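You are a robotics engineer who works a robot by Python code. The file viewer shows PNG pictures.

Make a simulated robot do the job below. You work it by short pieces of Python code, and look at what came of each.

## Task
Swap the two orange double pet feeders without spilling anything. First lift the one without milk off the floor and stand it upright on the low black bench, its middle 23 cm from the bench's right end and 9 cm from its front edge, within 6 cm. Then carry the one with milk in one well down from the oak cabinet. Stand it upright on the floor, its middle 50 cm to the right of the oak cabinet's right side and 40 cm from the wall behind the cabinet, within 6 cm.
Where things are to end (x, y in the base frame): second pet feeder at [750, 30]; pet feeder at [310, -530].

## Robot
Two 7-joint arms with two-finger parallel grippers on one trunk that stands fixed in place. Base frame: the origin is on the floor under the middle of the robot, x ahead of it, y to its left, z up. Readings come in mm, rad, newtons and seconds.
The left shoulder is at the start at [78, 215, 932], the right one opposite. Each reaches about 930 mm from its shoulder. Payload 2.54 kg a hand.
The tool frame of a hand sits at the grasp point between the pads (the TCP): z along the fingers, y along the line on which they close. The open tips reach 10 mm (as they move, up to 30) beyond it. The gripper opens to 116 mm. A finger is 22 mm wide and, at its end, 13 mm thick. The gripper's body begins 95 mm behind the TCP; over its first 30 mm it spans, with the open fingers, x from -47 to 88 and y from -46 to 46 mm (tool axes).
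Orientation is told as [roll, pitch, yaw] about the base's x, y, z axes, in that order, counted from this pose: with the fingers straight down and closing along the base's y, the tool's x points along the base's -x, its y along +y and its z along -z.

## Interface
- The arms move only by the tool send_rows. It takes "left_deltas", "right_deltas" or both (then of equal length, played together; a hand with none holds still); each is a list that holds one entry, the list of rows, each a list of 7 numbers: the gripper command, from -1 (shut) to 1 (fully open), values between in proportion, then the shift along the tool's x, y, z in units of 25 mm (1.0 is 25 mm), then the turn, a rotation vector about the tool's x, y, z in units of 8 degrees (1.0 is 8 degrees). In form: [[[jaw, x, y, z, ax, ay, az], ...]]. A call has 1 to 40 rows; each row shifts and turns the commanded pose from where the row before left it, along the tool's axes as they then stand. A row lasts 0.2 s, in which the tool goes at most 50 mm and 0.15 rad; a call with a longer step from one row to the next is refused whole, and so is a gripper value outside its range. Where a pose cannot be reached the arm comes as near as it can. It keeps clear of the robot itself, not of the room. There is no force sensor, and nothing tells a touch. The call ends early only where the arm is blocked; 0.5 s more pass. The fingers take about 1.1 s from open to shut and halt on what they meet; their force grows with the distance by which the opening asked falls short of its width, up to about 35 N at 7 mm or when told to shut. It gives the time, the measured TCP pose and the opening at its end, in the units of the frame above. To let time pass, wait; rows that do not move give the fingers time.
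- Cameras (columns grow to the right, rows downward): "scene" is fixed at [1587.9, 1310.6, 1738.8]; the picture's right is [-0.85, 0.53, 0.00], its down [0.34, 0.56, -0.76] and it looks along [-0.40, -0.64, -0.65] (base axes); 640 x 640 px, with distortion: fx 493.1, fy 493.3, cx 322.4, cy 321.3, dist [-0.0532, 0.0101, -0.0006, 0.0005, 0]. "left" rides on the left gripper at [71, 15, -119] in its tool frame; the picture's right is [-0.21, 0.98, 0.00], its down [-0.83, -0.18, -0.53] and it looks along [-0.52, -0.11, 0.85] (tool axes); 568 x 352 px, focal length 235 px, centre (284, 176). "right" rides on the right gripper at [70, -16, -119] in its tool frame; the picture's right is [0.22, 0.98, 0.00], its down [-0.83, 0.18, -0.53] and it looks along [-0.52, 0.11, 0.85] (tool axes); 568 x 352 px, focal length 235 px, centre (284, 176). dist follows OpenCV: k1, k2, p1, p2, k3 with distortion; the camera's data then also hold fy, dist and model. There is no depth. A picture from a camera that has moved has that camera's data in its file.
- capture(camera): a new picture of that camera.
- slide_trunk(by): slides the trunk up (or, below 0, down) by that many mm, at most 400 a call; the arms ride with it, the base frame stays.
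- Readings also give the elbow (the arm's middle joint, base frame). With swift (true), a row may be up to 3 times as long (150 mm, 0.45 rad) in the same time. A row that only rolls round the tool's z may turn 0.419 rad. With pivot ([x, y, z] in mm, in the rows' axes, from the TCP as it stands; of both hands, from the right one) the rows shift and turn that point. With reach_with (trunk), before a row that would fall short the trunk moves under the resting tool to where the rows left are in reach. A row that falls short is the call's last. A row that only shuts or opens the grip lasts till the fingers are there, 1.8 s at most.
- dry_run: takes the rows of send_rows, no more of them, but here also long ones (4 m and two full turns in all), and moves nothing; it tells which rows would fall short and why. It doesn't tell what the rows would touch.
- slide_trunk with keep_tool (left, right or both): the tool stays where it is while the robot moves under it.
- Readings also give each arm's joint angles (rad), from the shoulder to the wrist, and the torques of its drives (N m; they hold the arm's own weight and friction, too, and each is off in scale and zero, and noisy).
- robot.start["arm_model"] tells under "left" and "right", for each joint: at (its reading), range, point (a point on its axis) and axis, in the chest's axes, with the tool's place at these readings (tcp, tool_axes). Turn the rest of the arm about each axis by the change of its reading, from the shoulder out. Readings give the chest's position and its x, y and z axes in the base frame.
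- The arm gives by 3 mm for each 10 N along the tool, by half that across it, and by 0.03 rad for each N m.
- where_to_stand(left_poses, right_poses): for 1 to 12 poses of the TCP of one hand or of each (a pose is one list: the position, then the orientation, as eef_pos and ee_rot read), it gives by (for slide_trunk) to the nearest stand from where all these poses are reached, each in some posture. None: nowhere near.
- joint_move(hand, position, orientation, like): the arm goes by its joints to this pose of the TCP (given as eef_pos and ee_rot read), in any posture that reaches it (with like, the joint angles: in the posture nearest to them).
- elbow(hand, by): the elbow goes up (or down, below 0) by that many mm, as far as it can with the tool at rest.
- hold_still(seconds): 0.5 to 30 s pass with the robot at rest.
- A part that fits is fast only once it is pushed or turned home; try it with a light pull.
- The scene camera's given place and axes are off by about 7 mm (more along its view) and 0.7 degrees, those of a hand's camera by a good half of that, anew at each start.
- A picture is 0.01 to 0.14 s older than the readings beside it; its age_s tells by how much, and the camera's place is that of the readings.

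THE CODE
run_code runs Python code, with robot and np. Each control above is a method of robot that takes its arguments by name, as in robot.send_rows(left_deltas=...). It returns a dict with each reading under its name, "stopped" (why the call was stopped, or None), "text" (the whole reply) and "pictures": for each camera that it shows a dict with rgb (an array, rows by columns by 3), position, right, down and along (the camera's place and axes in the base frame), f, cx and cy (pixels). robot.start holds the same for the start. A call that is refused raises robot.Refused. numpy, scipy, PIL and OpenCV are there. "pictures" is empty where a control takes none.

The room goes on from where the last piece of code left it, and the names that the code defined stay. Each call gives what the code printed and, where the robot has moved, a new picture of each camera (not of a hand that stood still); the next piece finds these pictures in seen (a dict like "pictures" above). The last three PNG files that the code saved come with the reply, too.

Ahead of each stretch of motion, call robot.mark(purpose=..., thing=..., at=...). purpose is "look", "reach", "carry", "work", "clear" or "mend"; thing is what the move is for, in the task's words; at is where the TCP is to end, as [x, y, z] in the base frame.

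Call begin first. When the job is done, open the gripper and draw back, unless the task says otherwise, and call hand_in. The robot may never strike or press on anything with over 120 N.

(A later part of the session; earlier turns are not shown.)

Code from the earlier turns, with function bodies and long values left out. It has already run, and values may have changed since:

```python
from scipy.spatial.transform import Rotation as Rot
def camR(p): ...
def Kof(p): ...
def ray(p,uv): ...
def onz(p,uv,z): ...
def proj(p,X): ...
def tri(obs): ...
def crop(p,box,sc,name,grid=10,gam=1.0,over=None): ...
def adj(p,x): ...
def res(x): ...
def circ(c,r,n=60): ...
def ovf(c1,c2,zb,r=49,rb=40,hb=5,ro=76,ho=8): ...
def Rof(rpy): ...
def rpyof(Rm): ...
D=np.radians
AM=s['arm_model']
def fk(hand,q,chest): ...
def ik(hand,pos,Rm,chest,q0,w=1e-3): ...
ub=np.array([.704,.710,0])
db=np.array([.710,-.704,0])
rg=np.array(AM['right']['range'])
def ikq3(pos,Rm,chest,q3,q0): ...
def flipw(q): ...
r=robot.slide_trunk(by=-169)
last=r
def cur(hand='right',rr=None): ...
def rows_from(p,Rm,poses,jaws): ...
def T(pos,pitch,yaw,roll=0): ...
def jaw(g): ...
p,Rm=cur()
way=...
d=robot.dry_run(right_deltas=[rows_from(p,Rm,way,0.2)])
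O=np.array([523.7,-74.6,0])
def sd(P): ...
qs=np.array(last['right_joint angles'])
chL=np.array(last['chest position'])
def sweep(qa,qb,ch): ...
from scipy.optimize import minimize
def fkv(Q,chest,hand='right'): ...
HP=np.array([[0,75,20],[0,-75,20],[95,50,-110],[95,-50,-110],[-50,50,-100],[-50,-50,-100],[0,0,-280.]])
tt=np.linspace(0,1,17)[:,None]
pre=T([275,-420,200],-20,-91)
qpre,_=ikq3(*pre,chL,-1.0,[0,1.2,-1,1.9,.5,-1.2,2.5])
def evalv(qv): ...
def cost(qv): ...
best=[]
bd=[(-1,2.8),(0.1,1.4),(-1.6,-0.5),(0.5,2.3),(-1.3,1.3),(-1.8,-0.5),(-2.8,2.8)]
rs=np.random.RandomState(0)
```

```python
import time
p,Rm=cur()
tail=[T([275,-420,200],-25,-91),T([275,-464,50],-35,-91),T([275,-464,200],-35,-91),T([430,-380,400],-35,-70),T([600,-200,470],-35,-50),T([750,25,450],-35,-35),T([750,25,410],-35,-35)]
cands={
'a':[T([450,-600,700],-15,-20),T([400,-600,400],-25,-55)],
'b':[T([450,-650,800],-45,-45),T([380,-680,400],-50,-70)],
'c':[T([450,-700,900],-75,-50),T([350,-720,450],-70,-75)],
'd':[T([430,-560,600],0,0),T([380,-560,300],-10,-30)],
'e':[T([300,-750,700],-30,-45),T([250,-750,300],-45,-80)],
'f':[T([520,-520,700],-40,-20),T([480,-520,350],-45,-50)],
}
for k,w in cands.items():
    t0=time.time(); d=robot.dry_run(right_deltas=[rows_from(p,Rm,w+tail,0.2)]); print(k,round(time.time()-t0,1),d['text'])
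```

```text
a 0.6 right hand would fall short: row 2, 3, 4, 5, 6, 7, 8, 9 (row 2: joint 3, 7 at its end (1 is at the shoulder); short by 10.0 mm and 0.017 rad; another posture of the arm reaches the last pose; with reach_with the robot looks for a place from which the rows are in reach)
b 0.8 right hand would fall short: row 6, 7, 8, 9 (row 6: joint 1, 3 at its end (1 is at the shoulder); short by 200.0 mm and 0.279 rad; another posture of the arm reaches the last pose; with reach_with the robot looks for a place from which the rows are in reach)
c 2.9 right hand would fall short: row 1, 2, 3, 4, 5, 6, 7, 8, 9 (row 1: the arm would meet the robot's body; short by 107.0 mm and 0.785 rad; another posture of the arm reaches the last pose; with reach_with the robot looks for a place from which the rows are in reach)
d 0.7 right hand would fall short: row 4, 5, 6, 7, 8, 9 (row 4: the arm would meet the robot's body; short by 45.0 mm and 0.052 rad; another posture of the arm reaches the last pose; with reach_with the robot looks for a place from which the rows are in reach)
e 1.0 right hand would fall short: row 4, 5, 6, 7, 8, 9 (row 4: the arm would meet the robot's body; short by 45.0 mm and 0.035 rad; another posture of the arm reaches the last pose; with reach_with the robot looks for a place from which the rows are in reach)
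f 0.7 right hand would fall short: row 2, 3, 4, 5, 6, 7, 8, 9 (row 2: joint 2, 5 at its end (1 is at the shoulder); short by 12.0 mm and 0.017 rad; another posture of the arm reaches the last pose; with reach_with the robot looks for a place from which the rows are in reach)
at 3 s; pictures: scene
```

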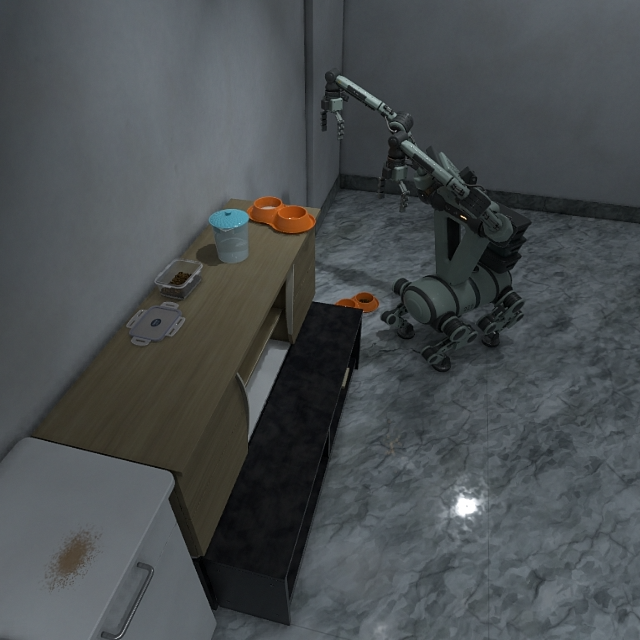

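```python
def seg(qa,qb):
    p,Rr,pts=fkv(qa+tt*(qb-qa),chL)
    u=p[-1]-p[0]; Lk=np.linalg.norm(u); u=u/Lk; a=np.clip((p-p[0])@u,0,Lk)
    dev=np.linalg.norm(p-p[0]-a[:,None]*u,axis=1).max()
    H=p[:,None]+np.einsum('nij,kj->nki',Rr,HP); Z=sd(H)
    ln=np.linalg.norm(np.diff(p,axis=0),axis=1).sum()
    rot=Rot.from_matrix(np.einsum('nji,njk->nik',Rr[:-1],Rr[1:])).magnitude().sum()
    el=pts[:,3]
    return dict(dev=dev,d=Z[...,1].max(),s=Z[...,0].max(),ln=ln,rot=rot,p=p[-1],R=Rr[-1],sink=min(p[0,2],p[-1,2])-p[:,2].min(),ely=(el[:,1]-np.clip(el[:,0]-200,0,100)).max(),zmin=H[...,2].min())
h=lambda v:max(v,0)**2
def segcost(e): return e['ln']+120*e['rot']+.2*(h(e['dev']-165)+h(e['d']-470)+h(e['s']+70)+h(e['sink']-20)+h(e['ely']+240)+h(150-e['zmin']))
bdall=[(a+.08,b-.08) for a,b in rg]
res2=[]
for q3e in (-0.6,-1.0):
  qe,_=ikq3(*T([275,-450,220],-25,-91),chL,q3e,[0,1.2,-1,1.9,.5,-1.2,2.5]); print(qe)
  for k in range(5):
    q0=np.clip((qs+qe)/2+rs.randn(7)*.5,rg[:,0]+.1,rg[:,1]-.1)
    o=minimize(lambda v:segcost(seg(qs,v))+segcost(seg(v,qe)),q0,bounds=bdall,method='L-BFGS-B',options=dict(maxiter=60))
    res2.append((o.fun,o.x,qe))
    print(round(o.fun),o.x)
    for e in (seg(qs,o.x),seg(o.x,qe)): print('    ',{k:np.round(v,1).tolist() for k,v in e.items() if k!='R'},np.degrees(rpyof(e['R'])).round())
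```

```text
[-0.264  1.159 -0.6    1.989  0.414 -1.369  2.434]
2050 [ 0.098  0.038  0.552  1.056 -0.069  1.043  1.852]
     {'dev': 160.9, 'd': 467.7, 's': -185.7, 'ln': 732.4, 'rot': 3.7, 'p': [555.1, -486.6, 402.4], 'sink': 0.0, 'ely': -239.9, 'zmin': 237.4} [ 127.   10. -110.]
     {'dev': 128.4, 'd': 399.9, 's': -163.7, 'ln': 582.0, 'rot': 2.4, 'p': [275.0, -450.0, 220.0], 'sink': 8.3, 'ely': -239.9, 'zmin': 171.3} [  0. -25. -91.]
2053 [ 0.353 -0.003  0.632  0.95  -0.061  1.161  1.848]
     {'dev': 144.0, 'd': 470.4, 's': -134.1, 'ln': 647.3, 'rot': 3.4, 'p': [605.5, -491.7, 485.6], 'sink': 0.0, 'ely': -239.8, 'zmin': 281.1} [ 141.   19. -111.]
     {'dev': 142.8, 'd': 455.7, 's': -134.1, 'ln': 674.6, 'rot': 2.7, 'p': [275.0, -450.0, 220.0], 'sink': 4.7, 'ely': -239.8, 'zmin': 178.4} [  0. -25. -91.]
2050 [ 0.098  0.038  0.552  1.056 -0.069  1.043  1.852]
     {'dev': 160.9, 'd': 467.7, 's': -185.7, 'ln': 732.4, 'rot': 3.7, 'p': [555.1, -486.5, 402.4], 'sink': 0.0, 'ely': -239.9, 'zmin': 237.4} [ 127.   10. -110.]
     {'dev': 128.4, 'd': 399.9, 's': -163.7, 'ln': 582.0, 'rot': 2.4, 'p': [275.0, -450.0, 220.0], 'sink': 8.3, 'ely': -239.9, 'zmin': 171.3} [  0. -25. -91.]
2561 [ 1.121 -0.291  1.542  2.038  0.47  -1.19   2.922]
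     {'dev': 176.9, 'd': 498.6, 's': -286.1, 'ln': 555.1, 'rot': 2.6, 'p': [555.0, -590.2, 658.4], 'sink': 0.0, 'ely': -234.9, 'zmin': 588.3} [-94.  17.  59.]
     {'dev': 186.2, 'd': 444.5, 's': -135.3, 'ln': 948.3, 'rot': 3.8, 'p': [275.0, -450.0, 220.0], 'sink': 0.0, 'ely': -234.9, 'zmin': 201.9} [  0. -25. -91.]
2050 [ 0.098  0.038  0.552  1.056 -0.069  1.043  1.852]
     {'dev': 160.9, 'd': 467.7, 's': -185.7, 'ln': 732.4, 'rot': 3.7, 'p': [555.1, -486.6, 402.4], 'sink': 0.0, 'ely': -239.9, 'zmin': 237.4} [ 127.   10. -110.]
     {'dev': 128.4, 'd': 399.9, 's': -163.7, 'ln': 582.0, 'rot': 2.4, 'p': [275.0, -450.0, 220.0], 'sink': 8.3, 'ely': -239.9, 'zmin': 171.3} [  0. -25. -91.]
[ 0.051  1.267 -1.     1.989  0.478 -1.301  2.58 ]
2185 [0.254 0.4   0.102 0.473 0.204 1.576 1.882]
     {'dev': 148.6, 'd': 470.2, 's': -198.6, 'ln': 757.8, 'rot': 3.8, 'p': [540.4, -510.0, 389.7], 'sink': 0.0, 'ely': -317.1, 'zmin': 187.0} [136.   0. -97.]
     {'dev': 165.4, 'd': 425.5, 's': -141.0, 'ln': 659.6, 'rot': 2.6, 'p': [275.0, -450.0, 220.0], 'sink': 21.0, 'ely': -354.2, 'zmin': 153.1} [  0. -25. -91.]
2185 [0.254 0.4   0.102 0.473 0.204 1.576 1.882]
     {'dev': 148.6, 'd': 470.2, 's': -198.6, 'ln': 757.8, 'rot': 3.8, 'p': [540.4, -510.0, 389.7], 'sink': 0.0, 'ely': -317.1, 'zmin': 187.0} [136.   0. -97.]
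     {'dev': 165.4, 'd': 425.5, 's': -140.9, 'ln': 659.7, 'rot': 2.6, 'p': [275.0, -450.0, 220.0], 'sink': 21.0, 'ely': -354.2, 'zmin': 153.1} [  0. -25. -91.]
2185 [0.254 0.4   0.102 0.473 0.204 1.576 1.882]
     {'dev': 148.6, 'd': 470.2, 's': -198.6, 'ln': 757.8, 'rot': 3.8, 'p': [540.4, -510.0, 389.7], 'sink': 0.0, 'ely': -317.1, 'zmin': 187.0} [136.   0. -97.]
     {'dev': 165.4, 'd': 425.5, 's': -141.0, 'ln': 659.7, 'rot': 2.6, 'p': [275.0, -450.0, 220.0], 'sink': 21.0, 'ely': -354.2, 'zmin': 153.1} [  0. -25. -91.]
2185 [0.254 0.4   0.102 0.473 0.204 1.576 1.882]
     {'dev': 148.6, 'd': 470.2, 's': -198.6, 'ln': 757.8, 'rot': 3.8, 'p': [540.3, -510.0, 389.7], 'sink': 0.0, 'ely': -317.1, 'zmin': 187.0} [136.   0. -97.]
     {'dev': 165.4, 'd': 425.5, 's': -141.0, 'ln': 659.6, 'rot': 2.6, 'p': [275.0, -450.0, 220.0], 'sink': 21.0, 'ely': -354.2, 'zmin': 153.1} [  0. -25. -91.]
4422 [ 0.475 -0.111  0.228  1.768 -1.374 -0.922  0.712]
     {'dev': 219.4, 'd': 524.8, 's': -110.5, 'ln': 995.6, 'rot': 5.4, 'p': [632.2, -472.8, 666.0], 'sink': 0.0, 'ely': -235.4, 'zmin': 557.9} [-126.  -82.   62.]
     {'dev': 192.8, 'd': 400.9, 's': -26.3, 'ln': 764.9, 'rot': 2.4, 'p': [275.0, -450.0, 220.0], 'sink': 0.0, 'ely': -235.4, 'zmin': 200.2} [  0. -25. -91.]
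at 3 s; pictures: none, as the robot has not moved
```

```python
from scipy.special import comb
def bez(C,n):
    t=np.linspace(0,1,n)[:,None]; m=len(C)-1
    return sum(comb(m,i)*t**i*(1-t)**(m-i)*C[i] for i in range(m+1))
def pathinfo(Q,ch):
    p,Rr,pts=fkv(Q,ch); H=p[:,None]+np.einsum('nij,kj->nki',Rr,HP); Z=sd(H); el=pts[:,3]
    dp=np.linalg.norm(np.diff(p,axis=0),axis=1); dr=Rot.from_matrix(np.einsum('nji,njk->nik',Rr[:-1],Rr[1:])).magnitude()
    return p,Rr,Z,el,dp,dr,H
hv=lambda v:(np.maximum(v,0)**2).sum()
qe,_=ikq3(*T([275,-450,220],-25,-91),chL,-0.6,[0,1.2,-1,1.9,.5,-1.2,2.5])
def pc(v,wr,wq):
    Q=bez([qs]+list(v.reshape(-1,7))+[qe],25); p,Rr,Z,el,dp,dr,H=pathinfo(Q,chL)
    return np.sqrt(24*(dp**2).sum())+wr*np.sqrt(24*(dr**2).sum())+wq*np.sqrt(24*(np.diff(Q,axis=0)**2).sum())+.05*(hv(Z[...,1]-470)+hv(Z[...,0]+70)+hv(el[:,1]-np.clip(el[:,0]-200,0,100)+240)+hv(150-H[...,2]))+1e4*(hv(Q[2:]-rg[:,1]+.15)+hv(rg[:,0]+.15-Q[2:]))
paths=[]
for wr,wq in [(150,60),(300,60),(100,250)]:
    v0=np.array([qs+(qe-qs)*t for t in (.25,.5,.75)]).ravel()
    o=minimize(pc,v0,args=(wr,wq),method='L-BFGS-B',options=dict(maxiter=120,maxfun=6000))
    Q=bez([qs]+list(o.x.reshape(-1,7))+[qe],25); pp,Rr,Z,el,dp,dr,H=pathinfo(Q,chL)
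    print(wr,wq,'len',dp.sum().round(),'rot',dr.sum().round(2),'d',Z[...,1].max().round(),'s',Z[...,0].max().round())
    for i in range(0,25,4): print('   ',Q[i],pp[i].round(),Rr[i][:,2].round(2))
    w=[(pp[i],Rr[i]) for i in range(2,25,2)]
    d=robot.dry_run(right_deltas=[rows_from(p,Rm,w+tail[1:],0.2)]); print(d['text'])
    paths.append(Q)
```

```text
150 60 len 907.0 rot 5.7 d 430.0 s -137.0
    [2.679 0.129 1.983 0.785 0.412 2.011 2.196] [ 420. -518.  996.] [-0. -0. -1.]
    [ 1.966 -0.101  1.498  0.999  0.337  1.678  1.786] [ 455. -577.  870.] [-0.62 -0.52 -0.58]
    [ 1.085 -0.159  1.051  1.295  0.377  1.205  1.685] [ 470. -620.  745.] [-0.55 -0.78  0.28]
    [0.173 0.015 0.786 1.628 0.36  0.574 1.809] [ 465. -641.  615.] [ 0.33 -0.7   0.63]
    [-0.558  0.39   0.638  1.925  0.256 -0.161  2.057] [ 441. -604.  464.] [ 0.9  -0.43 -0.1 ]
    [-0.824  0.843  0.336  2.087  0.186 -0.874  2.311] [ 377. -523.  328.] [ 0.56 -0.37 -0.74]
    [-0.264  1.159 -0.6    1.989  0.414 -1.369  2.434] [ 275. -450.  220.] [-0.01 -0.42 -0.91]
right hand would fall short: row 10, 11, 12, 13, 14, 15, 16, 17, 18 (row 10: joint 5, 7 at its end (1 is at the shoulder); short by 82.0 mm and 0.384 rad; another posture of the arm reaches the last pose; with reach_with the robot looks for a place from which the rows are in reach)
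300 60 len 899.0 rot 5.04 d 386.0 s -297.0
    [2.679 0.129 1.983 0.785 0.412 2.011 2.196] [ 420. -518.  996.] [-0. -0. -1.]
    [ 2.722 -0.053  2.293  1.58  -0.213  1.093  1.797] [ 402. -586.  818.] [-0.2  -0.51 -0.84]
    [ 2.159 -0.226  2.072  2.034 -0.463  0.019  1.63 ] [ 396. -656.  667.] [ 0.   -0.87 -0.5 ]
    [ 1.253 -0.234  1.622  2.189 -0.429 -0.934  1.66 ] [ 369. -666.  557.] [ 0.31 -0.81 -0.5 ]
    [ 0.308  0.005  1.078  2.133 -0.204 -1.558  1.84 ] [ 351. -631.  456.] [ 0.32 -0.57 -0.76]
    [-0.327  0.494  0.405  2.005  0.112 -1.723  2.119] [ 329. -548.  327.] [ 0.01 -0.46 -0.89]
    [-0.264  1.159 -0.6    1.989  0.414 -1.369  2.434] [ 275. -450.  220.] [-0.01 -0.42 -0.91]
right hand would fall short: row 13, 15, 16, 17, 18 (row 13: the arm would meet the robot's body; short by 29.0 mm and 0.035 rad; another posture of the arm reaches the last pose; with reach_with the robot looks for a place from which the rows are in reach)
100 250 len 1008.0 rot 5.74 d 470.0 s -126.0
    [2.679 0.129 1.983 0.785 0.412 2.011 2.196] [ 420. -518.  996.] [-0. -0. -1.]
    [ 1.917 -0.124  1.529  1.015  0.335  1.558  2.074] [ 481. -589.  847.] [-0.58 -0.62 -0.54]
    [ 1.051 -0.177  1.13   1.259  0.293  1.026  2.084] [ 514. -639.  706.] [-0.36 -0.88  0.32]
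    [0.27  0.016 0.803 1.492 0.265 0.406 2.161] [ 532. -655.  560.] [ 0.48 -0.75  0.46]
    [-0.276  0.41   0.499  1.695  0.256 -0.264  2.261] [ 524. -607.  408.] [ 0.88 -0.43 -0.2 ]
    [-0.477  0.867  0.096  1.862  0.289 -0.898  2.355] [ 442. -520.  285.] [ 0.53 -0.32 -0.79]
    [-0.264  1.159 -0.6    1.989  0.414 -1.369  2.434] [ 275. -450.  220.] [-0.01 -0.42 -0.91]
right hand would fall short: row 7, 8, 9, 10, 11, 12, 13, 14, 15, 16, 17, 18 (row 7: the arm would meet the robot's body; short by 68.0 mm and 0.454 rad; another posture of the arm reaches the last pose; with reach_with the robot looks for a place from which the rows are in reach)
at 3 s; pictures: scene
```

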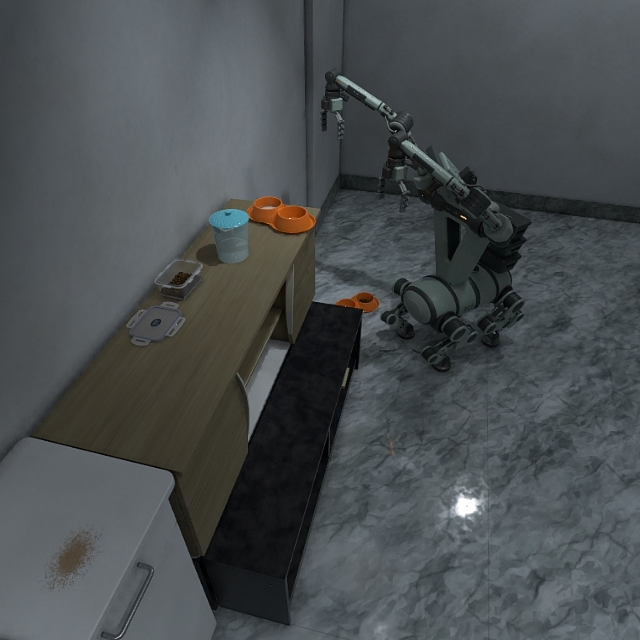

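```python
AX=np.array(AM['right']['axis']);AX/=np.linalg.norm(AX,axis=1)[:,None];PT=np.array(AM['right']['point']);AT=np.array(AM['right']['at'])
TC=np.array(AM['right']['tcp']);TA=np.array(AM['right']['tool_axes']).T
SK=[np.array([[0,-a[2],a[1]],[a[2],0,-a[0]],[-a[1],a[0],0]]) for a in AX]; SK2=[k@k for k in SK]
def fkj(q,ch):
    Rm=np.eye(3);t=np.zeros(3);ax=np.empty((7,3));pt=np.empty((7,3))
    for i in range(7):
        ax[i]=Rm@AX[i];pt[i]=Rm@PT[i]+t
        a=q[i]-AT[i];Ri=np.eye(3)+np.sin(a)*SK[i]+(1-np.cos(a))*SK2[i]
        t=t+Rm@(PT[i]-Ri@PT[i]);Rm=Rm@Ri
    p=Rm@TC+t
    return p+ch,Rm@TA,np.vstack([np.cross(ax,p-pt).T/1000,ax.T]),pt+ch
def lg(Rm):
    v=.5*np.array([Rm[2,1]-Rm[1,2],Rm[0,2]-Rm[2,0],Rm[1,0]-Rm[0,1]]);n=np.linalg.norm(v)
    return v if n<1e-9 else v/n*np.arctan2(n,(np.trace(Rm)-1)/2)
def emu(q,poses,ch,kn=0,qr=None,step=25):
    q=q.copy();out=[];pa,Ra_,_,_=fkj(q,ch)
    for pb,Rb in poses:
        w=lg(Rb@Ra_.T);n=int(max(np.linalg.norm(pb-pa)/step,np.linalg.norm(w)/.08))+1
        for k in range(1,n+1):
            pt_=pa+(pb-pa)*k/n;Rt=Rot.from_rotvec(w*k/n).as_matrix()@Ra_
            for it in range(3):
                pp,Rr,J,pts=fkj(q,ch);e=np.r_[(pt_-pp)/1000,lg(Rt@Rr.T)]
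                Jp=J.T@np.linalg.inv(J@J.T+1e-4*np.eye(6));dq=Jp@e
                if kn: dq+=(np.eye(7)-Jp@J)@(kn*(qr-q))
                q=np.clip(q+dq,rg[:,0],rg[:,1])
        pp,Rr,J,pts=fkj(q,ch);out.append((q.copy(),np.linalg.norm(pp-pb),pts[3]));pa,Ra_=pb,Rb
    return out
for k in 'abdf':
    print(k)
    for q,e,el in emu(qs,cands[k]+tail[:4],chL): print('   ',q,round(e),el.round())
pp,Rr,*_=pathinfo(paths[1],chL); w2=[(pp[i],Rr[i]) for i in range(2,25,2)]
print('path2')
for q,e,el in emu(qs,w2+tail[1:],chL): print('   ',q,round(e),el.round())
```

```text
a
    [2.552 0.139 2.07  1.606 0.728 1.007 2.154] 0 [ 276. -282. 1045.]
    [ 2.644  1.009  2.566  1.919  0.964 -0.457  1.975] 46 [ 176. -518.  912.]
    [ 2.937  2.082  2.468  1.96   0.345 -1.42   2.447] 0 [  55. -515.  583.]
    [ 2.967  2.461  2.442  1.322 -0.008 -1.208  2.362] 37 [  43. -427.  486.]
    [ 2.865  2.165  2.566  1.888  0.168 -1.515  2.373] 4 [  37. -500.  562.]
    [ 2.967  2.233  2.566  2.307  0.324 -2.007  1.812] 197 [  54. -485.  541.]
b
    [2.752 0.001 2.04  1.824 1.032 0.519 2.232] 0 [ 218. -234. 1085.]
    [ 2.755  1.331  2.566  1.894  0.395 -1.023  2.367] 32 [ 120. -559.  825.]
    [ 2.928  2.088  2.48   1.96   0.341 -1.422  2.44 ] 0 [  53. -514.  581.]
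    [ 2.967  2.461  2.443  1.322 -0.009 -1.208  2.361] 37 [  43. -426.  486.]
    [ 2.865  2.165  2.566  1.888  0.168 -1.515  2.373] 4 [  37. -500.  562.]
    [ 2.967  2.233  2.566  2.307  0.324 -2.007  1.812] 197 [  54. -485.  541.]
d
    [2.401 0.167 2.203 1.648 0.602 0.985 1.93 ] 0 [ 316. -290. 1009.]
    [2.118 0.817 2.566 1.749 1.074 0.049 1.707] 105 [ 283. -479.  870.]
    [ 2.894  2.111  2.53   1.96   0.326 -1.432  2.412] 0 [  46. -511.  576.]
    [ 2.967  2.464  2.449  1.321 -0.012 -1.208  2.357] 35 [  43. -426.  485.]
    [ 2.865  2.165  2.566  1.888  0.168 -1.515  2.373] 4 [  37. -500.  562.]
    [ 2.967  2.233  2.566  2.307  0.324 -2.007  1.812] 197 [  54. -485.  541.]
f
    [2.789 0.072 2.37  1.989 1.239 0.432 1.744] 0 [ 210. -255. 1086.]
    [ 1.57  -0.233  2.37   1.945  2.862  0.705  1.291] 33 [ 420. -149.  750.]
    [ 1.259 -0.374  2.494  1.96   2.862  0.504  2.309] 1 [386. -99. 648.]
    [ 0.718 -0.348  2.163  1.316  2.862  0.138  2.696] 0 [ 288. -112.  505.]
    [ 1.045 -0.401  2.257  1.896  2.862  0.417  2.552] 51 [354. -94. 589.]
    [ 1.927 -0.401  2.566  2.198  2.862  0.241  1.835] 66 [388. -89. 862.]
path2
    [ 2.665 -0.027  2.016  1.226  0.255  1.615  1.815] 0 [ 245. -225. 1072.]
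    [ 2.56  -0.166  2.075  1.58   0.088  1.081  1.57 ] 0 [ 276. -176. 1050.]
    [ 2.395 -0.223  2.108  1.848 -0.076  0.527  1.442] 0 [ 319. -156. 1011.]
    [ 2.155 -0.229  2.068  2.034 -0.204  0.017  1.374] 0 [ 370. -154.  946.]
    [ 1.887 -0.201  1.993  2.144 -0.242 -0.428  1.268] 0 [ 409. -164.  864.]
    [ 1.689 -0.139  1.95   2.189 -0.274 -0.774  1.096] 0 [ 424. -186.  798.]
    [ 1.551 -0.091  1.92   2.18  -0.391 -0.993  0.907] 0 [ 427. -203.  750.]
    [ 1.427 -0.103  1.891  2.133 -0.576 -1.066  0.74 ] 0 [ 422. -199.  708.]
    [ 1.292 -0.195  1.877  2.068 -0.758 -1.014  0.613] 0 [ 409. -167.  663.]
    [ 1.138 -0.352  1.879  2.005 -0.86  -0.899  0.494] 0 [ 378. -113.  618.]
    [ 1.032 -0.401  1.952  1.981 -0.799 -0.755  0.221] 58 [356. -97. 589.]
    [ 1.019 -0.401  2.123  2.006 -0.551 -0.714 -0.325] 68 [351. -95. 583.]
    [ 0.715 -0.35   2.157  1.317 -0.284 -0.14  -0.422] 0 [ 288. -112.  504.]
    [ 1.042 -0.401  2.252  1.897 -0.282 -0.42  -0.58 ] 53 [354. -94. 588.]
    [ 1.944 -0.401  2.566  2.2   -0.162 -0.236 -1.432] 69 [387. -89. 868.]
    [ 2.297 -0.401  2.566  2.054 -0.155  0.123 -1.555] 285 [332. -89. 968.]
    [ 2.108 -0.401  2.566  1.539 -0.008  0.437 -1.67 ] 439 [366. -89. 917.]
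    [ 1.942 -0.401  2.566  1.376 -0.054  0.454 -1.64 ] 400 [387. -89. 867.]
at 3 s; pictures: none, as the robot has not moved
```

```python
def lin(a,b,n):
    w=lg(b[1]@a[1].T); return [(a[0]+(b[0]-a[0])*k/n,Rot.from_rotvec(w*k/n).as_matrix()@a[1]) for k in range(1,n+1)]
start=(p,Rm)
def ev2(v,full=False):
    mid=(np.array(v[:3])*100,Rot.from_rotvec(v[3:6]).as_matrix()@Rm)
    o=emu(qs,[mid],chL,step=50); qm=o[-1][0]
    qe_,_=qe,0
    e=seg(qm,qe_)
    c=np.linalg.norm(mid[0]-p)+250*np.linalg.norm(v[3:6])+e['ln']+250*e['rot']+.2*(h(e['dev']-135)+h(e['d']-460)+h(e['s']+70)+h(e['sink']-20)+h(e['ely']+200)+h(150-e['zmin']))+5*o[-1][1]+2e3*(hv(qm-rg[:,1]+.2)+hv(rg[:,0]+.2-qm))
    return (c,mid,qm,e) if full else c
outs=[]
for i0 in (10,14):
    v0=np.r_[pp[i0]/100,lg(Rr[i0]@Rm.T)]
    o=minimize(ev2,v0,method='Nelder-Mead',options=dict(maxfev=500,initial_simplex=v0+np.vstack([np.zeros(6),np.eye(6)*[.5,.5,.5,.2,.2,.2]])))
    c,mid,qm,e=ev2(o.x,True); outs.append(mid)
    print(round(c),mid[0].round(),np.degrees(rpyof(mid[1])).round(),mid[1][:,2],qm,{k:np.round(v,1).tolist() for k,v in e.items() if k!='R'})
    print(robot.dry_run(right_deltas=[rows_from(p,Rm,lin(start,mid,16),0.2)])['text'])
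```

```text
2641 [ 625. -553.  566.] [124.  67. -77.] [ 0.923 -0.32   0.216] [ 0.772 -0.244  1.381  1.696  0.956 -1.032  1.192] {'dev': 141.0, 'd': 466.5, 's': -140.5, 'ln': 748.1, 'rot': 2.4, 'p': [275.0, -450.0, 220.0], 'sink': 0.0, 'ely': -250.7, 'zmin': 201.9}
right hand would fall short: row 6, 7, 8, 9, 10, 11, 12, 13, 14, 15, 16 (row 6: the arm would meet the robot's body; short by 31.0 mm and 0.209 rad; another posture of the arm reaches the last pose; with reach_with the robot looks for a place from which the rows are in reach)
2550 [ 517. -521.  262.] [  93.   60. -117.] [ 0.87  -0.492  0.026] [-0.14   0.125  0.401  1.209  0.297  0.46   2.528] {'dev': 119.3, 'd': 376.3, 's': -188.0, 'ln': 455.0, 'rot': 2.3, 'p': [275.0, -450.0, 220.0], 'sink': 19.2, 'ely': -267.6, 'zmin': 153.6}
right hand would fall short: row 9, 10, 11, 12, 13, 14, 15, 16 (row 9: joint 2, 7 at its end (1 is at the shoulder); short by 34.0 mm and 0.157 rad; another posture of the arm reaches the last pose; with reach_with the robot looks for a place from which the rows are in reach)
at 3 s; pictures: scene
```

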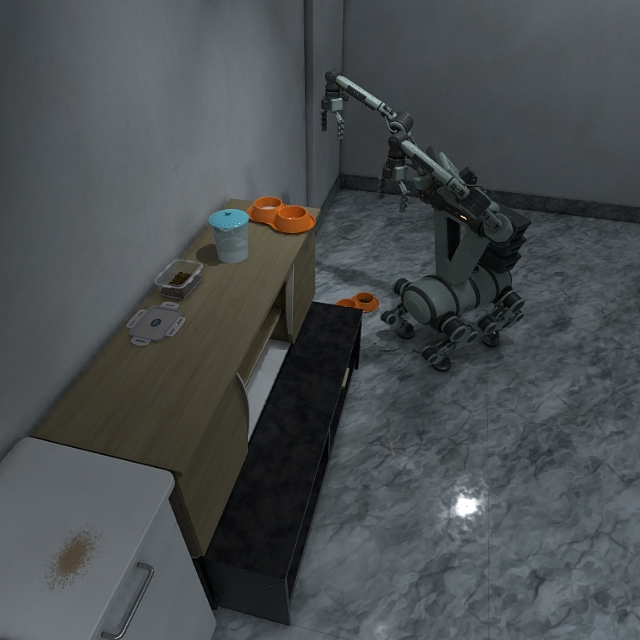

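```python
Q2=paths[1]
for i in range(4,24,2):
    print(i,[ (j,round(seg(Q2[i],Q2[j])['dev'])) for j in range(i+4,25,4)], 'from start',round(seg(qs,Q2[i])['dev']),'to end',round(seg(Q2[i],qe)['dev']))
tail2=[T([275,-464,50],-35,-91),T([275,-464,120],-35,-91),T([400,-450,300],-35,-75),T([520,-330,450],-35,-55),T([640,-150,470],-35,-42),T([750,25,450],-35,-35),T([750,25,410],-35,-35)]
print(sd([a[0] for a in tail2]))
for q3 in (0.2,-0.2,-0.6,-1.0):
    q,_=ikq3(*T([275,-450,220],-25,-91),chL,q3,[-.4,.6,-0.2,1.9,.0,-1.4,2.0]); print(q3,q)
    for q,e,el in emu(q,tail2,chL): print('   ',q,round(e),el.round())
```

```text
4 [(8, 21), (12, 80), (16, 188), (20, 298), (24, 422)] from start 14 to end 422
6 [(10, 21), (14, 87), (18, 189), (22, 296)] from start 33 to end 411
8 [(12, 22), (16, 90), (20, 169), (24, 393)] from start 68 to end 393
10 [(14, 24), (18, 69), (22, 208)] from start 112 to end 367
12 [(16, 16), (20, 76), (24, 329)] from start 158 to end 329
14 [(18, 17), (22, 149)] from start 206 to end 290
16 [(20, 36), (24, 232)] from start 258 to end 232
18 [(22, 61)] from start 311 to end 160
20 [(24, 85)] from start 354 to end 85
22 [] from start 384 to end 25
[[-451.559   97.561   50.   ]
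 [-451.559   97.561  120.   ]
 [-353.619  176.455  300.   ]
 [-183.939  177.175  450.   ]
 [  28.341  135.655  470.   ]
 [ 230.031   90.555  450.   ]
 [ 230.031   90.555  410.   ]]
0.2 [-0.488  0.311  0.2    1.989 -0.071 -1.531  1.555]
    [-0.295  0.227  0.032  1.316 -0.435 -1.095  1.836] 0 [  -3. -295.  432.]
    [-0.396  0.25   0.071  1.61  -0.37  -1.269  1.735] 0 [ -36. -304.  444.]
    [-0.208  0.4    0.045  1.989 -0.198 -1.651  1.346] 0 [  30. -353.  445.]
    [ 0.276  0.365 -0.228  2.073 -0.159 -2.006  1.064] 0 [ 185. -337.  453.]
    [ 0.633  0.062 -0.517  1.643 -0.23  -1.929  1.068] 0 [ 298. -228.  492.]
    [ 1.014 -0.325 -0.585  0.735 -0.237 -1.528  1.213] 0 [364. -94. 605.]
    [ 0.991 -0.333 -0.598  0.648 -0.249 -1.435  1.254] 0 [359. -91. 599.]
-0.2 [-0.488  0.879 -0.2    1.989  0.264 -1.473  2.138]
    [-0.212  0.57  -0.475  1.316 -0.128 -1.197  2.218] 0 [  31. -397.  467.]
    [-0.314  0.682 -0.411  1.61  -0.055 -1.366  2.19 ] 0 [   9. -431.  495.]
    [-0.118  0.878 -0.347  1.989  0.161 -1.661  1.845] 0 [  68. -481.  535.]
    [ 0.435  0.704 -0.541  2.073  0.227 -1.993  1.476] 0 [ 207. -435.  523.]
    [ 0.803  0.278 -0.81   1.643  0.133 -1.942  1.368] 0 [ 331. -298.  538.]
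    [ 1.104 -0.23  -0.903  0.735  0.099 -1.537  1.345] 0 [ 383. -121.  624.]
    [ 1.073 -0.251 -0.921  0.648  0.082 -1.445  1.372] 0 [ 377. -114.  615.]
-0.6 [-0.264  1.159 -0.6    1.989  0.414 -1.369  2.434]
    [-0.081  0.713 -0.79   1.316  0.034 -1.205  2.414] 0 [  69. -434.  490.]
    [-0.151  0.863 -0.739  1.61   0.106 -1.36   2.416] 0 [  55. -473.  527.]
    [ 0.068  1.071 -0.652  1.989  0.315 -1.607  2.064] 0 [ 105. -518.  587.]
    [ 0.561  0.829 -0.725  2.073  0.381 -1.945  1.641] 0 [ 220. -465.  564.]
    [ 0.893  0.349 -0.945  1.643  0.279 -1.919  1.488] 0 [ 345. -321.  564.]
    [ 1.15  -0.199 -1.035  0.735  0.238 -1.528  1.4  ] 0 [ 391. -130.  635.]
    [ 1.114 -0.225 -1.055  0.648  0.219 -1.438  1.421] 0 [ 384. -121.  624.]
-1.0 [ 0.051  1.267 -1.     1.989  0.478 -1.301  2.58 ]
    [ 0.092  0.803 -1.113  1.316  0.173 -1.189  2.583] 0 [ 109. -456.  510.]
    [ 0.068  0.967 -1.081  1.61   0.23  -1.331  2.592] 0 [ 101. -494.  552.]
    [ 0.32   1.174 -0.982  1.989  0.412 -1.552  2.208] 0 [ 135. -533.  625.]
    [ 0.727  0.925 -0.942  2.073  0.511 -1.882  1.781] 0 [ 234. -486.  605.]
    [ 0.998  0.409 -1.094  1.643  0.423 -1.878  1.604] 0 [ 358. -339.  594.]
    [ 1.2   -0.174 -1.172  0.735  0.381 -1.51   1.454] 0 [ 398. -137.  648.]
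    [ 1.159 -0.203 -1.194  0.648  0.36  -1.423  1.47 ] 0 [ 390. -127.  635.]
at 3 s; pictures: none, as the robot has not moved
```

```python
pp,Rr,*_=pathinfo(Q2,chL)
em=emu(qs,[(pp[i],Rr[i]) for i in range(1,25)],chL)
for i in (8,10,12,14):
    qm=em[i-1][0]; print(i,qm,pp[i].round())
    for nm,pose in [('hi',T([320,-530,320],-20,-85)),('mid',T([295,-480,270],-15,-88)),('pre',T([275,-450,220],-15,-91))]:
        for q3 in (0.6,0.3,0):
            q,er=ikq3(*pose,chL,q3,[-.3,.3,q3,2,0,-1.5,1.7])
            e=seg(qm,q); print('   ',nm,q3,round(er),q,{k:np.round(v,1).tolist() for k,v in e.items() if k not in 'Rp'})
```

```text
8 [ 2.155 -0.229  2.068  2.034 -0.208  0.017  1.378] [ 396. -656.  667.]
    hi 0.6 0 [-0.201  0.228  0.6    2.022  0.019 -1.769  0.951] {'dev': 116.2, 'd': 433.2, 's': -330.3, 'ln': 660.7, 'rot': 3.4, 'sink': 0.0, 'ely': -254.0, 'zmin': 301.2}
    hi 0.3 0 [-0.573  0.899  0.3    2.022  0.563 -1.542  1.676] {'dev': 260.0, 'd': 438.5, 's': -296.3, 'ln': 1198.5, 'rot': 3.9, 'sink': 0.0, 'ely': -254.0, 'zmin': 301.2}
    hi 0 11 [-0.751  1.571  0.     1.999  0.852 -1.112  2.234] {'dev': 423.6, 'd': 417.4, 's': -222.9, 'ln': 1820.0, 'rot': 4.6, 'sink': 0.0, 'ely': -254.0, 'zmin': 294.1}
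    mid 0.6 0 [-0.25   0.068  0.6    2.026 -0.021 -1.706  0.972] {'dev': 115.0, 'd': 427.5, 's': -310.7, 'ln': 688.7, 'rot': 3.4, 'sink': 0.0, 'ely': -235.9, 'zmin': 250.7}
    mid 0.3 0 [-0.51   0.585  0.3    2.026  0.388 -1.596  1.55 ] {'dev': 195.2, 'd': 438.7, 's': -286.2, 'ln': 1065.3, 'rot': 3.7, 'sink': 0.0, 'ely': -254.0, 'zmin': 250.7}
    mid 0 0 [-0.652  1.191  0.     2.026  0.697 -1.263  2.092] {'dev': 343.7, 'd': 427.4, 's': -232.8, 'ln': 1619.9, 'rot': 4.3, 'sink': 0.0, 'ely': -254.0, 'zmin': 250.7}
    pre 0.6 0 [-0.285 -0.079  0.6    1.978 -0.122 -1.555  0.991] {'dev': 132.9, 'd': 426.4, 's': -296.5, 'ln': 721.3, 'rot': 3.4, 'sink': 0.0, 'ely': -192.0, 'zmin': 200.7}
    pre 0.3 0 [-0.488  0.341  0.3    1.978  0.174 -1.542  1.469] {'dev': 153.6, 'd': 443.2, 's': -277.5, 'ln': 985.4, 'rot': 3.6, 'sink': 0.0, 'ely': -254.0, 'zmin': 200.7}
    pre 0 0 [-0.576  0.833  0.     1.978  0.45  -1.382  1.957] {'dev': 260.3, 'd': 449.5, 's': -234.1, 'ln': 1417.1, 'rot': 4.0, 'sink': 0.0, 'ely': -254.0, 'zmin': 200.7}
10 [ 1.886 -0.202  1.992  2.144 -0.246 -0.428  1.272] [ 382. -667.  606.]
    hi 0.6 0 [-0.201  0.228  0.6    2.022  0.019 -1.769  0.951] {'dev': 90.0, 'd': 417.9, 's': -334.5, 'ln': 567.7, 'rot': 3.0, 'sink': 0.0, 'ely': -264.0, 'zmin': 301.2}
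    hi 0.3 0 [-0.573  0.899  0.3    2.022  0.563 -1.542  1.676] {'dev': 244.5, 'd': 429.3, 's': -300.8, 'ln': 1069.7, 'rot': 3.4, 'sink': 0.0, 'ely': -264.0, 'zmin': 301.2}
    hi 0 11 [-0.751  1.571  0.     1.999  0.852 -1.112  2.234] {'dev': 414.9, 'd': 412.2, 's': -224.1, 'ln': 1658.2, 'rot': 4.2, 'sink': 0.0, 'ely': -264.0, 'zmin': 294.1}
    mid 0.6 0 [-0.25   0.068  0.6    2.026 -0.021 -1.706  0.972] {'dev': 92.6, 'd': 410.4, 's': -315.9, 'ln': 595.9, 'rot': 3.0, 'sink': 0.0, 'ely': -232.6, 'zmin': 250.7}
    mid 0.3 0 [-0.51   0.585  0.3    2.026  0.388 -1.596  1.55 ] {'dev': 177.7, 'd': 429.0, 's': -291.4, 'ln': 951.2, 'rot': 3.3, 'sink': 0.0, 'ely': -264.0, 'zmin': 250.7}
    mid 0 0 [-0.652  1.191  0.     2.026  0.697 -1.263  2.092] {'dev': 335.5, 'd': 421.1, 's': -234.2, 'ln': 1473.9, 'rot': 3.9, 'sink': 0.0, 'ely': -264.0, 'zmin': 250.7}
    pre 0.6 0 [-0.285 -0.079  0.6    1.978 -0.122 -1.555  0.991] {'dev': 108.2, 'd': 410.0, 's': -303.1, 'ln': 627.6, 'rot': 2.9, 'sink': 0.0, 'ely': -194.1, 'zmin': 200.7}
    pre 0.3 0 [-0.488  0.341  0.3    1.978  0.174 -1.542  1.469] {'dev': 136.5, 'd': 432.0, 's': -283.9, 'ln': 880.4, 'rot': 3.1, 'sink': 0.0, 'ely': -264.0, 'zmin': 200.7}
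    pre 0 0 [-0.576  0.833  0.     1.978  0.45  -1.382  1.957] {'dev': 251.6, 'd': 437.9, 's': -237.6, 'ln': 1286.4, 'rot': 3.5, 'sink': 0.0, 'ely': -264.0, 'zmin': 200.7}
12 [ 1.685 -0.141  1.947  2.189 -0.276 -0.775  1.102] [ 369. -666.  557.]
    hi 0.6 0 [-0.201  0.228  0.6    2.022  0.019 -1.769  0.951] {'dev': 84.1, 'd': 405.1, 's': -339.7, 'ln': 507.8, 'rot': 2.6, 'sink': 0.0, 'ely': -279.5, 'zmin': 301.2}
    hi 0.3 0 [-0.573  0.899  0.3    2.022  0.563 -1.542  1.676] {'dev': 244.0, 'd': 426.4, 's': -306.8, 'ln': 988.5, 'rot': 3.1, 'sink': 0.0, 'ely': -285.6, 'zmin': 301.2}
    hi 0 11 [-0.751  1.571  0.     1.999  0.852 -1.112  2.234] {'dev': 415.7, 'd': 412.7, 's': -228.8, 'ln': 1554.2, 'rot': 3.8, 'sink': 0.0, 'ely': -285.6, 'zmin': 294.1}
    mid 0.6 0 [-0.25   0.068  0.6    2.026 -0.021 -1.706  0.972] {'dev': 75.9, 'd': 398.1, 's': -322.1, 'ln': 533.2, 'rot': 2.6, 'sink': 0.0, 'ely': -237.9, 'zmin': 250.7}
    mid 0.3 0 [-0.51   0.585  0.3    2.026  0.388 -1.596  1.55 ] {'dev': 175.7, 'd': 422.0, 's': -297.9, 'ln': 876.5, 'rot': 2.9, 'sink': 0.0, 'ely': -285.6, 'zmin': 250.7}
    mid 0 0 [-0.652  1.191  0.     2.026  0.697 -1.263  2.092] {'dev': 336.3, 'd': 418.3, 's': -239.4, 'ln': 1377.8, 'rot': 3.5, 'sink': 0.0, 'ely': -285.6, 'zmin': 250.7}
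    pre 0.6 0 [-0.285 -0.079  0.6    1.978 -0.122 -1.555  0.991] {'dev': 88.9, 'd': 395.9, 's': -310.2, 'ln': 561.1, 'rot': 2.6, 'sink': 0.0, 'ely': -199.0, 'zmin': 200.7}
    pre 0.3 0 [-0.488  0.341  0.3    1.978  0.174 -1.542  1.469] {'dev': 126.7, 'd': 422.7, 's': -291.3, 'ln': 808.7, 'rot': 2.7, 'sink': 0.0, 'ely': -285.6, 'zmin': 200.7}
    pre 0 0 [-0.576  0.833  0.     1.978  0.45  -1.382  1.957] {'dev': 252.3, 'd': 434.4, 's': -244.5, 'ln': 1197.3, 'rot': 3.1, 'sink': 0.0, 'ely': -285.6, 'zmin': 200.7}
14 [ 1.545 -0.093  1.916  2.18  -0.392 -0.995  0.914] [ 360. -655.  510.]
    hi 0.6 0 [-0.201  0.228  0.6    2.022  0.019 -1.769  0.951] {'dev': 91.6, 'd': 394.7, 's': -343.3, 'ln': 466.3, 'rot': 2.3, 'sink': 0.0, 'ely': -280.8, 'zmin': 301.2}
    hi 0.3 0 [-0.573  0.899  0.3    2.022  0.563 -1.542  1.676] {'dev': 256.0, 'd': 425.5, 's': -313.5, 'ln': 943.2, 'rot': 2.8, 'sink': 0.0, 'ely': -302.6, 'zmin': 301.2}
    hi 0 11 [-0.751  1.571  0.     1.999  0.852 -1.112  2.234] {'dev': 428.3, 'd': 415.8, 's': -235.6, 'ln': 1500.3, 'rot': 3.6, 'sink': 0.0, 'ely': -302.6, 'zmin': 294.1}
    mid 0.6 0 [-0.25   0.068  0.6    2.026 -0.021 -1.706  0.972] {'dev': 66.5, 'd': 386.5, 's': -326.6, 'ln': 485.0, 'rot': 2.2, 'sink': 0.0, 'ely': -239.4, 'zmin': 250.7}
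    mid 0.3 0 [-0.51   0.585  0.3    2.026  0.388 -1.596  1.55 ] {'dev': 184.5, 'd': 419.0, 's': -304.9, 'ln': 829.0, 'rot': 2.6, 'sink': 0.0, 'ely': -302.6, 'zmin': 250.7}
    mid 0 0 [-0.652  1.191  0.     2.026  0.697 -1.263  2.092] {'dev': 347.5, 'd': 422.7, 's': -246.5, 'ln': 1323.5, 'rot': 3.2, 'sink': 0.0, 'ely': -302.6, 'zmin': 250.7}
    pre 0.6 0 [-0.285 -0.079  0.6    1.978 -0.122 -1.555  0.991] {'dev': 69.7, 'd': 384.7, 's': -316.2, 'ln': 506.9, 'rot': 2.2, 'sink': 0.0, 'ely': -199.9, 'zmin': 200.7}
    pre 0.3 0 [-0.488  0.341  0.3    1.978  0.174 -1.542  1.469] {'dev': 134.4, 'd': 416.3, 's': -298.8, 'ln': 758.2, 'rot': 2.4, 'sink': 0.0, 'ely': -293.9, 'zmin': 200.7}
    pre 0 0 [-0.576  0.833  0.     1.978  0.45  -1.382  1.957] {'dev': 261.7, 'd': 437.1, 's': -253.0, 'ln': 1141.6, 'rot': 2.8, 'sink': 0.0, 'ely': -302.6, 'zmin': 200.7}
at 3 s; pictures: none, as the robot has not moved
```

```python
from scipy.interpolate import CubicSpline
from scipy.spatial.transform import RotationSpline
def smooth(keys,vmax=45,wmax=0.13,ease=3,n=None,ein=True,eout=True):
    """smooth spline through key poses, resampled to rows with eased speed"""
    P=np.array([k[0] for k in keys]);Rs=Rot.from_matrix([k[1] for k in keys])
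    dl=np.hypot(np.linalg.norm(np.diff(P,axis=0),axis=1),200*(Rs[:-1].inv()*Rs[1:]).magnitude());u=np.r_[0,np.cumsum(dl)]
    cs=CubicSpline(u,P,bc_type='natural');rsx=RotationSpline(u,Rs)
    uu=np.linspace(0,u[-1],800);PP=cs(uu);RR=rsx(uu)
    c=np.r_[0,np.cumsum(np.hypot(np.linalg.norm(np.diff(PP,axis=0),axis=1)/vmax,(RR[:-1].inv()*RR[1:]).magnitude()/wmax))]
    for m in ([n] if n else range(1,200)):
        k=np.arange(m)+.5;v=np.ones(m)
        if ein: v*=np.sin(np.minimum(k/ease,1)*np.pi/2)
        if eout: v*=np.sin(np.minimum((m-k)/ease,1)*np.pi/2)
        if v.sum()>=c[-1]: break
    us=np.interp(np.cumsum(v)/v.sum()*c[-1],c,uu)
    return [(cs(a),rsx(a).as_matrix()) for a in us]
view=T([290,-480,215],-6,-91)
keys=[(p,Rm)]+[(pp[i],Rr[i]) for i in (4,8,12,16)]+[view]
path=smooth(keys,vmax=60,wmax=0.17,ease=2); print(len(path))
rows=rows_from(p,Rm,path,0.2); A=np.array(rows); print(np.linalg.norm(A[:,1:4],axis=1).max()*25,np.linalg.norm(A[:,4:],axis=1).max()*D(8))
print(robot.dry_run(right_deltas=[rows])['text'])
em=emu(qs,path,chL); print(em[-1])
for a in (2.6,-2.6):
    print(a,robot.dry_run(right_deltas=[rows+[[.2,0,0,0,0,0,a/D(8)]]])['text'])
for q3 in (2.1,1.8,1.5,1.2,.9,.6,.3,0):
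    q,er=ikq3(*view,chL,q3,[.5,-.2,q3,1.8,-.3,-1,.5]); print(q,round(er),fkj(q,chL)[3][3].round())
```

```text
35
31.6699917725846 0.15594077854403263
every row is in reach
(array([ 0.837, -0.311,  1.832,  1.84 , -0.732, -1.259, -0.133]), np.float64(1.031559775706255e-06), array([ 325.046, -127.513,  533.239]))
2.6 every row is in reach
-2.6 every row is in reach
[ 1.082 -0.212  2.1    1.84  -0.847 -1.071 -0.335] 0 [ 377. -160.  593.]
[ 0.808 -0.318  1.8    1.84  -0.718 -1.279 -0.109] 0 [ 318. -125.  527.]
[ 0.53  -0.339  1.5    1.84  -0.564 -1.441  0.112] 0 [ 248. -119.  474.]
[ 0.253 -0.279  1.2    1.84  -0.375 -1.568  0.36 ] 0 [ 169. -138.  435.]
[-0.018 -0.126  0.9    1.84  -0.13  -1.647  0.666] 0 [  83. -188.  415.]
[-0.275  0.152  0.6    1.84   0.187 -1.636  1.055] 0 [  -1. -280.  428.]
[-0.491  0.575  0.3    1.84   0.539 -1.462  1.504] 0 [ -43. -411.  499.]
[-0.589  1.03   0.     1.84   0.795 -1.166  1.887] 0 [  -7. -516.  603.]
at 3 s; pictures: scene
```

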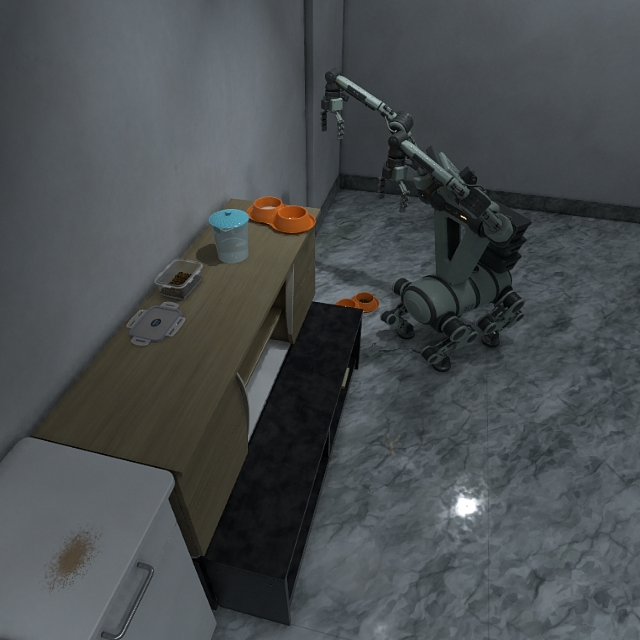

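```python
view=T([285,-470,215],-8,-91)
def segcost2(e): return e['ln']+250*e['rot']+.2*(h(e['dev']-165)+h(e['d']-460)+h(e['s']+70)+h(e['sink']-20)+h(150-e['zmin']))+.2*h(e['ely']+225)
for q3e in (0.5,0.35,0.2):
    qe,er=ikq3(*view,chL,q3e,[-.4,.4,q3e,1.85,.3,-1.5,1.4]); print('end',qe,er,fkj(qe,chL)[3][3].round())
    o=minimize(lambda v:segcost2(seg(qs,v))+segcost2(seg(v,qe)),Q2[12],bounds=bdall,method='L-BFGS-B',options=dict(maxiter=80))
    print(round(o.fun),o.x.round(3).tolist())
    for e in (seg(qs,o.x),seg(o.x,qe)): print('    ',{k:np.round(v,1).tolist() for k,v in e.items() if k!='R'},e['R'][:,2])
    for q,e,el in emu(qe,tail2,chL): print('        ',q,round(e),el.round())
```

```text
end [-0.36   0.218  0.5    1.881  0.225 -1.597  1.191] 3.588412873578398e-12 [ -26. -301.  440.]
2386 [1.184, -0.321, 1.625, 1.655, -0.276, 0.351, 1.363]
     {'dev': 47.6, 'd': 461.4, 's': -209.0, 'ln': 449.8, 'rot': 2.8, 'p': [456.8, -683.4, 599.5], 'sink': 0.0, 'ely': -224.6, 'zmin': 521.4} [-0.076 -0.994  0.079]
     {'dev': 117.8, 'd': 455.9, 's': -266.8, 'ln': 588.1, 'rot': 2.6, 'p': [285.0, -470.0, 215.0], 'sink': 0.0, 'ely': -224.6, 'zmin': 195.2} [-0.002 -0.139 -0.99 ]
         [-0.272  0.064  0.248  1.316 -0.565 -1.013  1.665] 0 [   2. -243.  423.]
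         [-0.362  0.053  0.265  1.61  -0.496 -1.182  1.537] 0 [ -29. -240.  431.]
         [-0.18   0.176  0.191  1.989 -0.354 -1.588  1.123] 0 [  34. -281.  422.]
         [ 0.243  0.165 -0.093  2.073 -0.364 -1.952  0.845] 0 [ 179. -272.  434.]
         [ 0.566 -0.08  -0.366  1.643 -0.43  -1.876  0.906] 0 [ 279. -181.  480.]
         [ 0.977 -0.388 -0.407  0.735 -0.423 -1.504  1.143] 0 [353. -76. 600.]
         [ 0.958 -0.389 -0.417  0.648 -0.431 -1.413  1.192] 0 [350. -76. 595.]
end [-0.464  0.438  0.35   1.881  0.397 -1.521  1.427] 6.889559083831043e-13 [ -47. -371.  475.]
2434 [0.762, -0.314, 1.339, 1.651, -0.09, 0.325, 1.374]
     {'dev': 64.8, 'd': 461.2, 's': -213.1, 'ln': 491.5, 'rot': 3.0, 'p': [460.7, -671.0, 563.0], 'sink': 0.0, 'ely': -226.6, 'zmin': 472.5} [ 0.104 -0.966  0.237]
     {'dev': 121.6, 'd': 450.8, 's': -296.2, 'ln': 562.8, 'rot': 2.5, 'p': [285.0, -470.0, 215.0], 'sink': 0.0, 'ely': -221.5, 'zmin': 195.2} [-0.002 -0.139 -0.99 ]
         [-0.295  0.238  0.017  1.316 -0.425 -1.1    1.848] 0 [  -3. -299.  433.]
         [-0.397  0.265  0.057  1.61  -0.36  -1.274  1.75 ] 0 [ -36. -309.  445.]
         [-0.209  0.416  0.034  1.989 -0.186 -1.654  1.363] 0 [  30. -358.  447.]
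         [ 0.28   0.378 -0.238  2.073 -0.145 -2.007  1.079] 0 [ 186. -341.  455.]
         [ 0.638  0.071 -0.527  1.643 -0.217 -1.931  1.078] 0 [ 299. -231.  493.]
         [ 1.016 -0.321 -0.596  0.735 -0.225 -1.529  1.217] 0 [365. -95. 605.]
         [ 0.994 -0.33  -0.609  0.648 -0.237 -1.436  1.259] 0 [360. -92. 599.]
end [-0.545  0.682  0.2    1.881  0.555 -1.401  1.659] 6.2668212953168e-13 [ -46. -440.  524.]
2487 [0.701, -0.32, 1.22, 1.707, -0.127, 0.285, 1.647]
     {'dev': 84.5, 'd': 461.6, 's': -220.8, 'ln': 469.4, 'rot': 3.0, 'p': [482.2, -653.2, 602.0], 'sink': 0.0, 'ely': -223.8, 'zmin': 503.4} [ 0.188 -0.93   0.316]
     {'dev': 136.6, 'd': 461.0, 's': -277.3, 'ln': 616.1, 'rot': 2.6, 'p': [285.0, -470.0, 215.0], 'sink': 0.0, 'ely': -223.8, 'zmin': 195.2} [-0.002 -0.139 -0.99 ]
         [-0.278  0.404 -0.21   1.316 -0.284 -1.16   2.026] 0 [   7. -350.  448.]
         [-0.387  0.471 -0.152  1.61  -0.216 -1.335  1.961] 0 [ -23. -372.  466.]
         [-0.196  0.645 -0.129  1.989 -0.017 -1.678  1.598] 0 [  41. -425.  484.]
         [ 0.342  0.553 -0.381  2.073  0.051 -2.007  1.288] 2 [ 195. -394.  486.]
         [ 0.718  0.187 -0.672  1.643 -0.031 -1.949  1.232] 0 [ 316. -269.  514.]
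         [ 1.06  -0.269 -0.759  0.735 -0.053 -1.538  1.285] 0 [ 375. -110.  614.]
         [ 1.033 -0.285 -0.775  0.648 -0.068 -1.445  1.319] 0 [ 369. -104.  606.]
at 3 s; pictures: none, as the robot has not moved
```

```python
qv=np.array([0.762,-0.314,1.339,1.651,-0.09,0.325,1.374]); qe,_=ikq3(*view,chL,0.35,[-.4,.4,.35,1.85,.3,-1.5,1.4])
pv,Rv,_,_=fkj(qv,chL)
robot.mark(purpose="reach",thing="second pet feeder (the one without milk)",at=[275,-464,52])
last=robot.joint_move(hand='right',position=pv.tolist(),orientation=rpyof(Rv).tolist(),like=qv.tolist())
print(last['text'])
qa=np.array(last['right_joint angles'])
if last['stopped'] is None and np.abs(qa-qv).max()<0.35:
    last=robot.joint_move(hand='right',position=view[0].tolist(),orientation=rpyof(view[1]).tolist(),like=qe.tolist())
    print(last['text'])
```

```text
Traceback (most recent call last):
  File "code24", line 5, in <module>
    last=robot.joint_move(hand='right',position=pv.tolist(),orientation=rpyof(Rv).tolist(),like=qv.tolist())
Refused: it found no way there; nothing moved
at 3 s; pictures: scene
```

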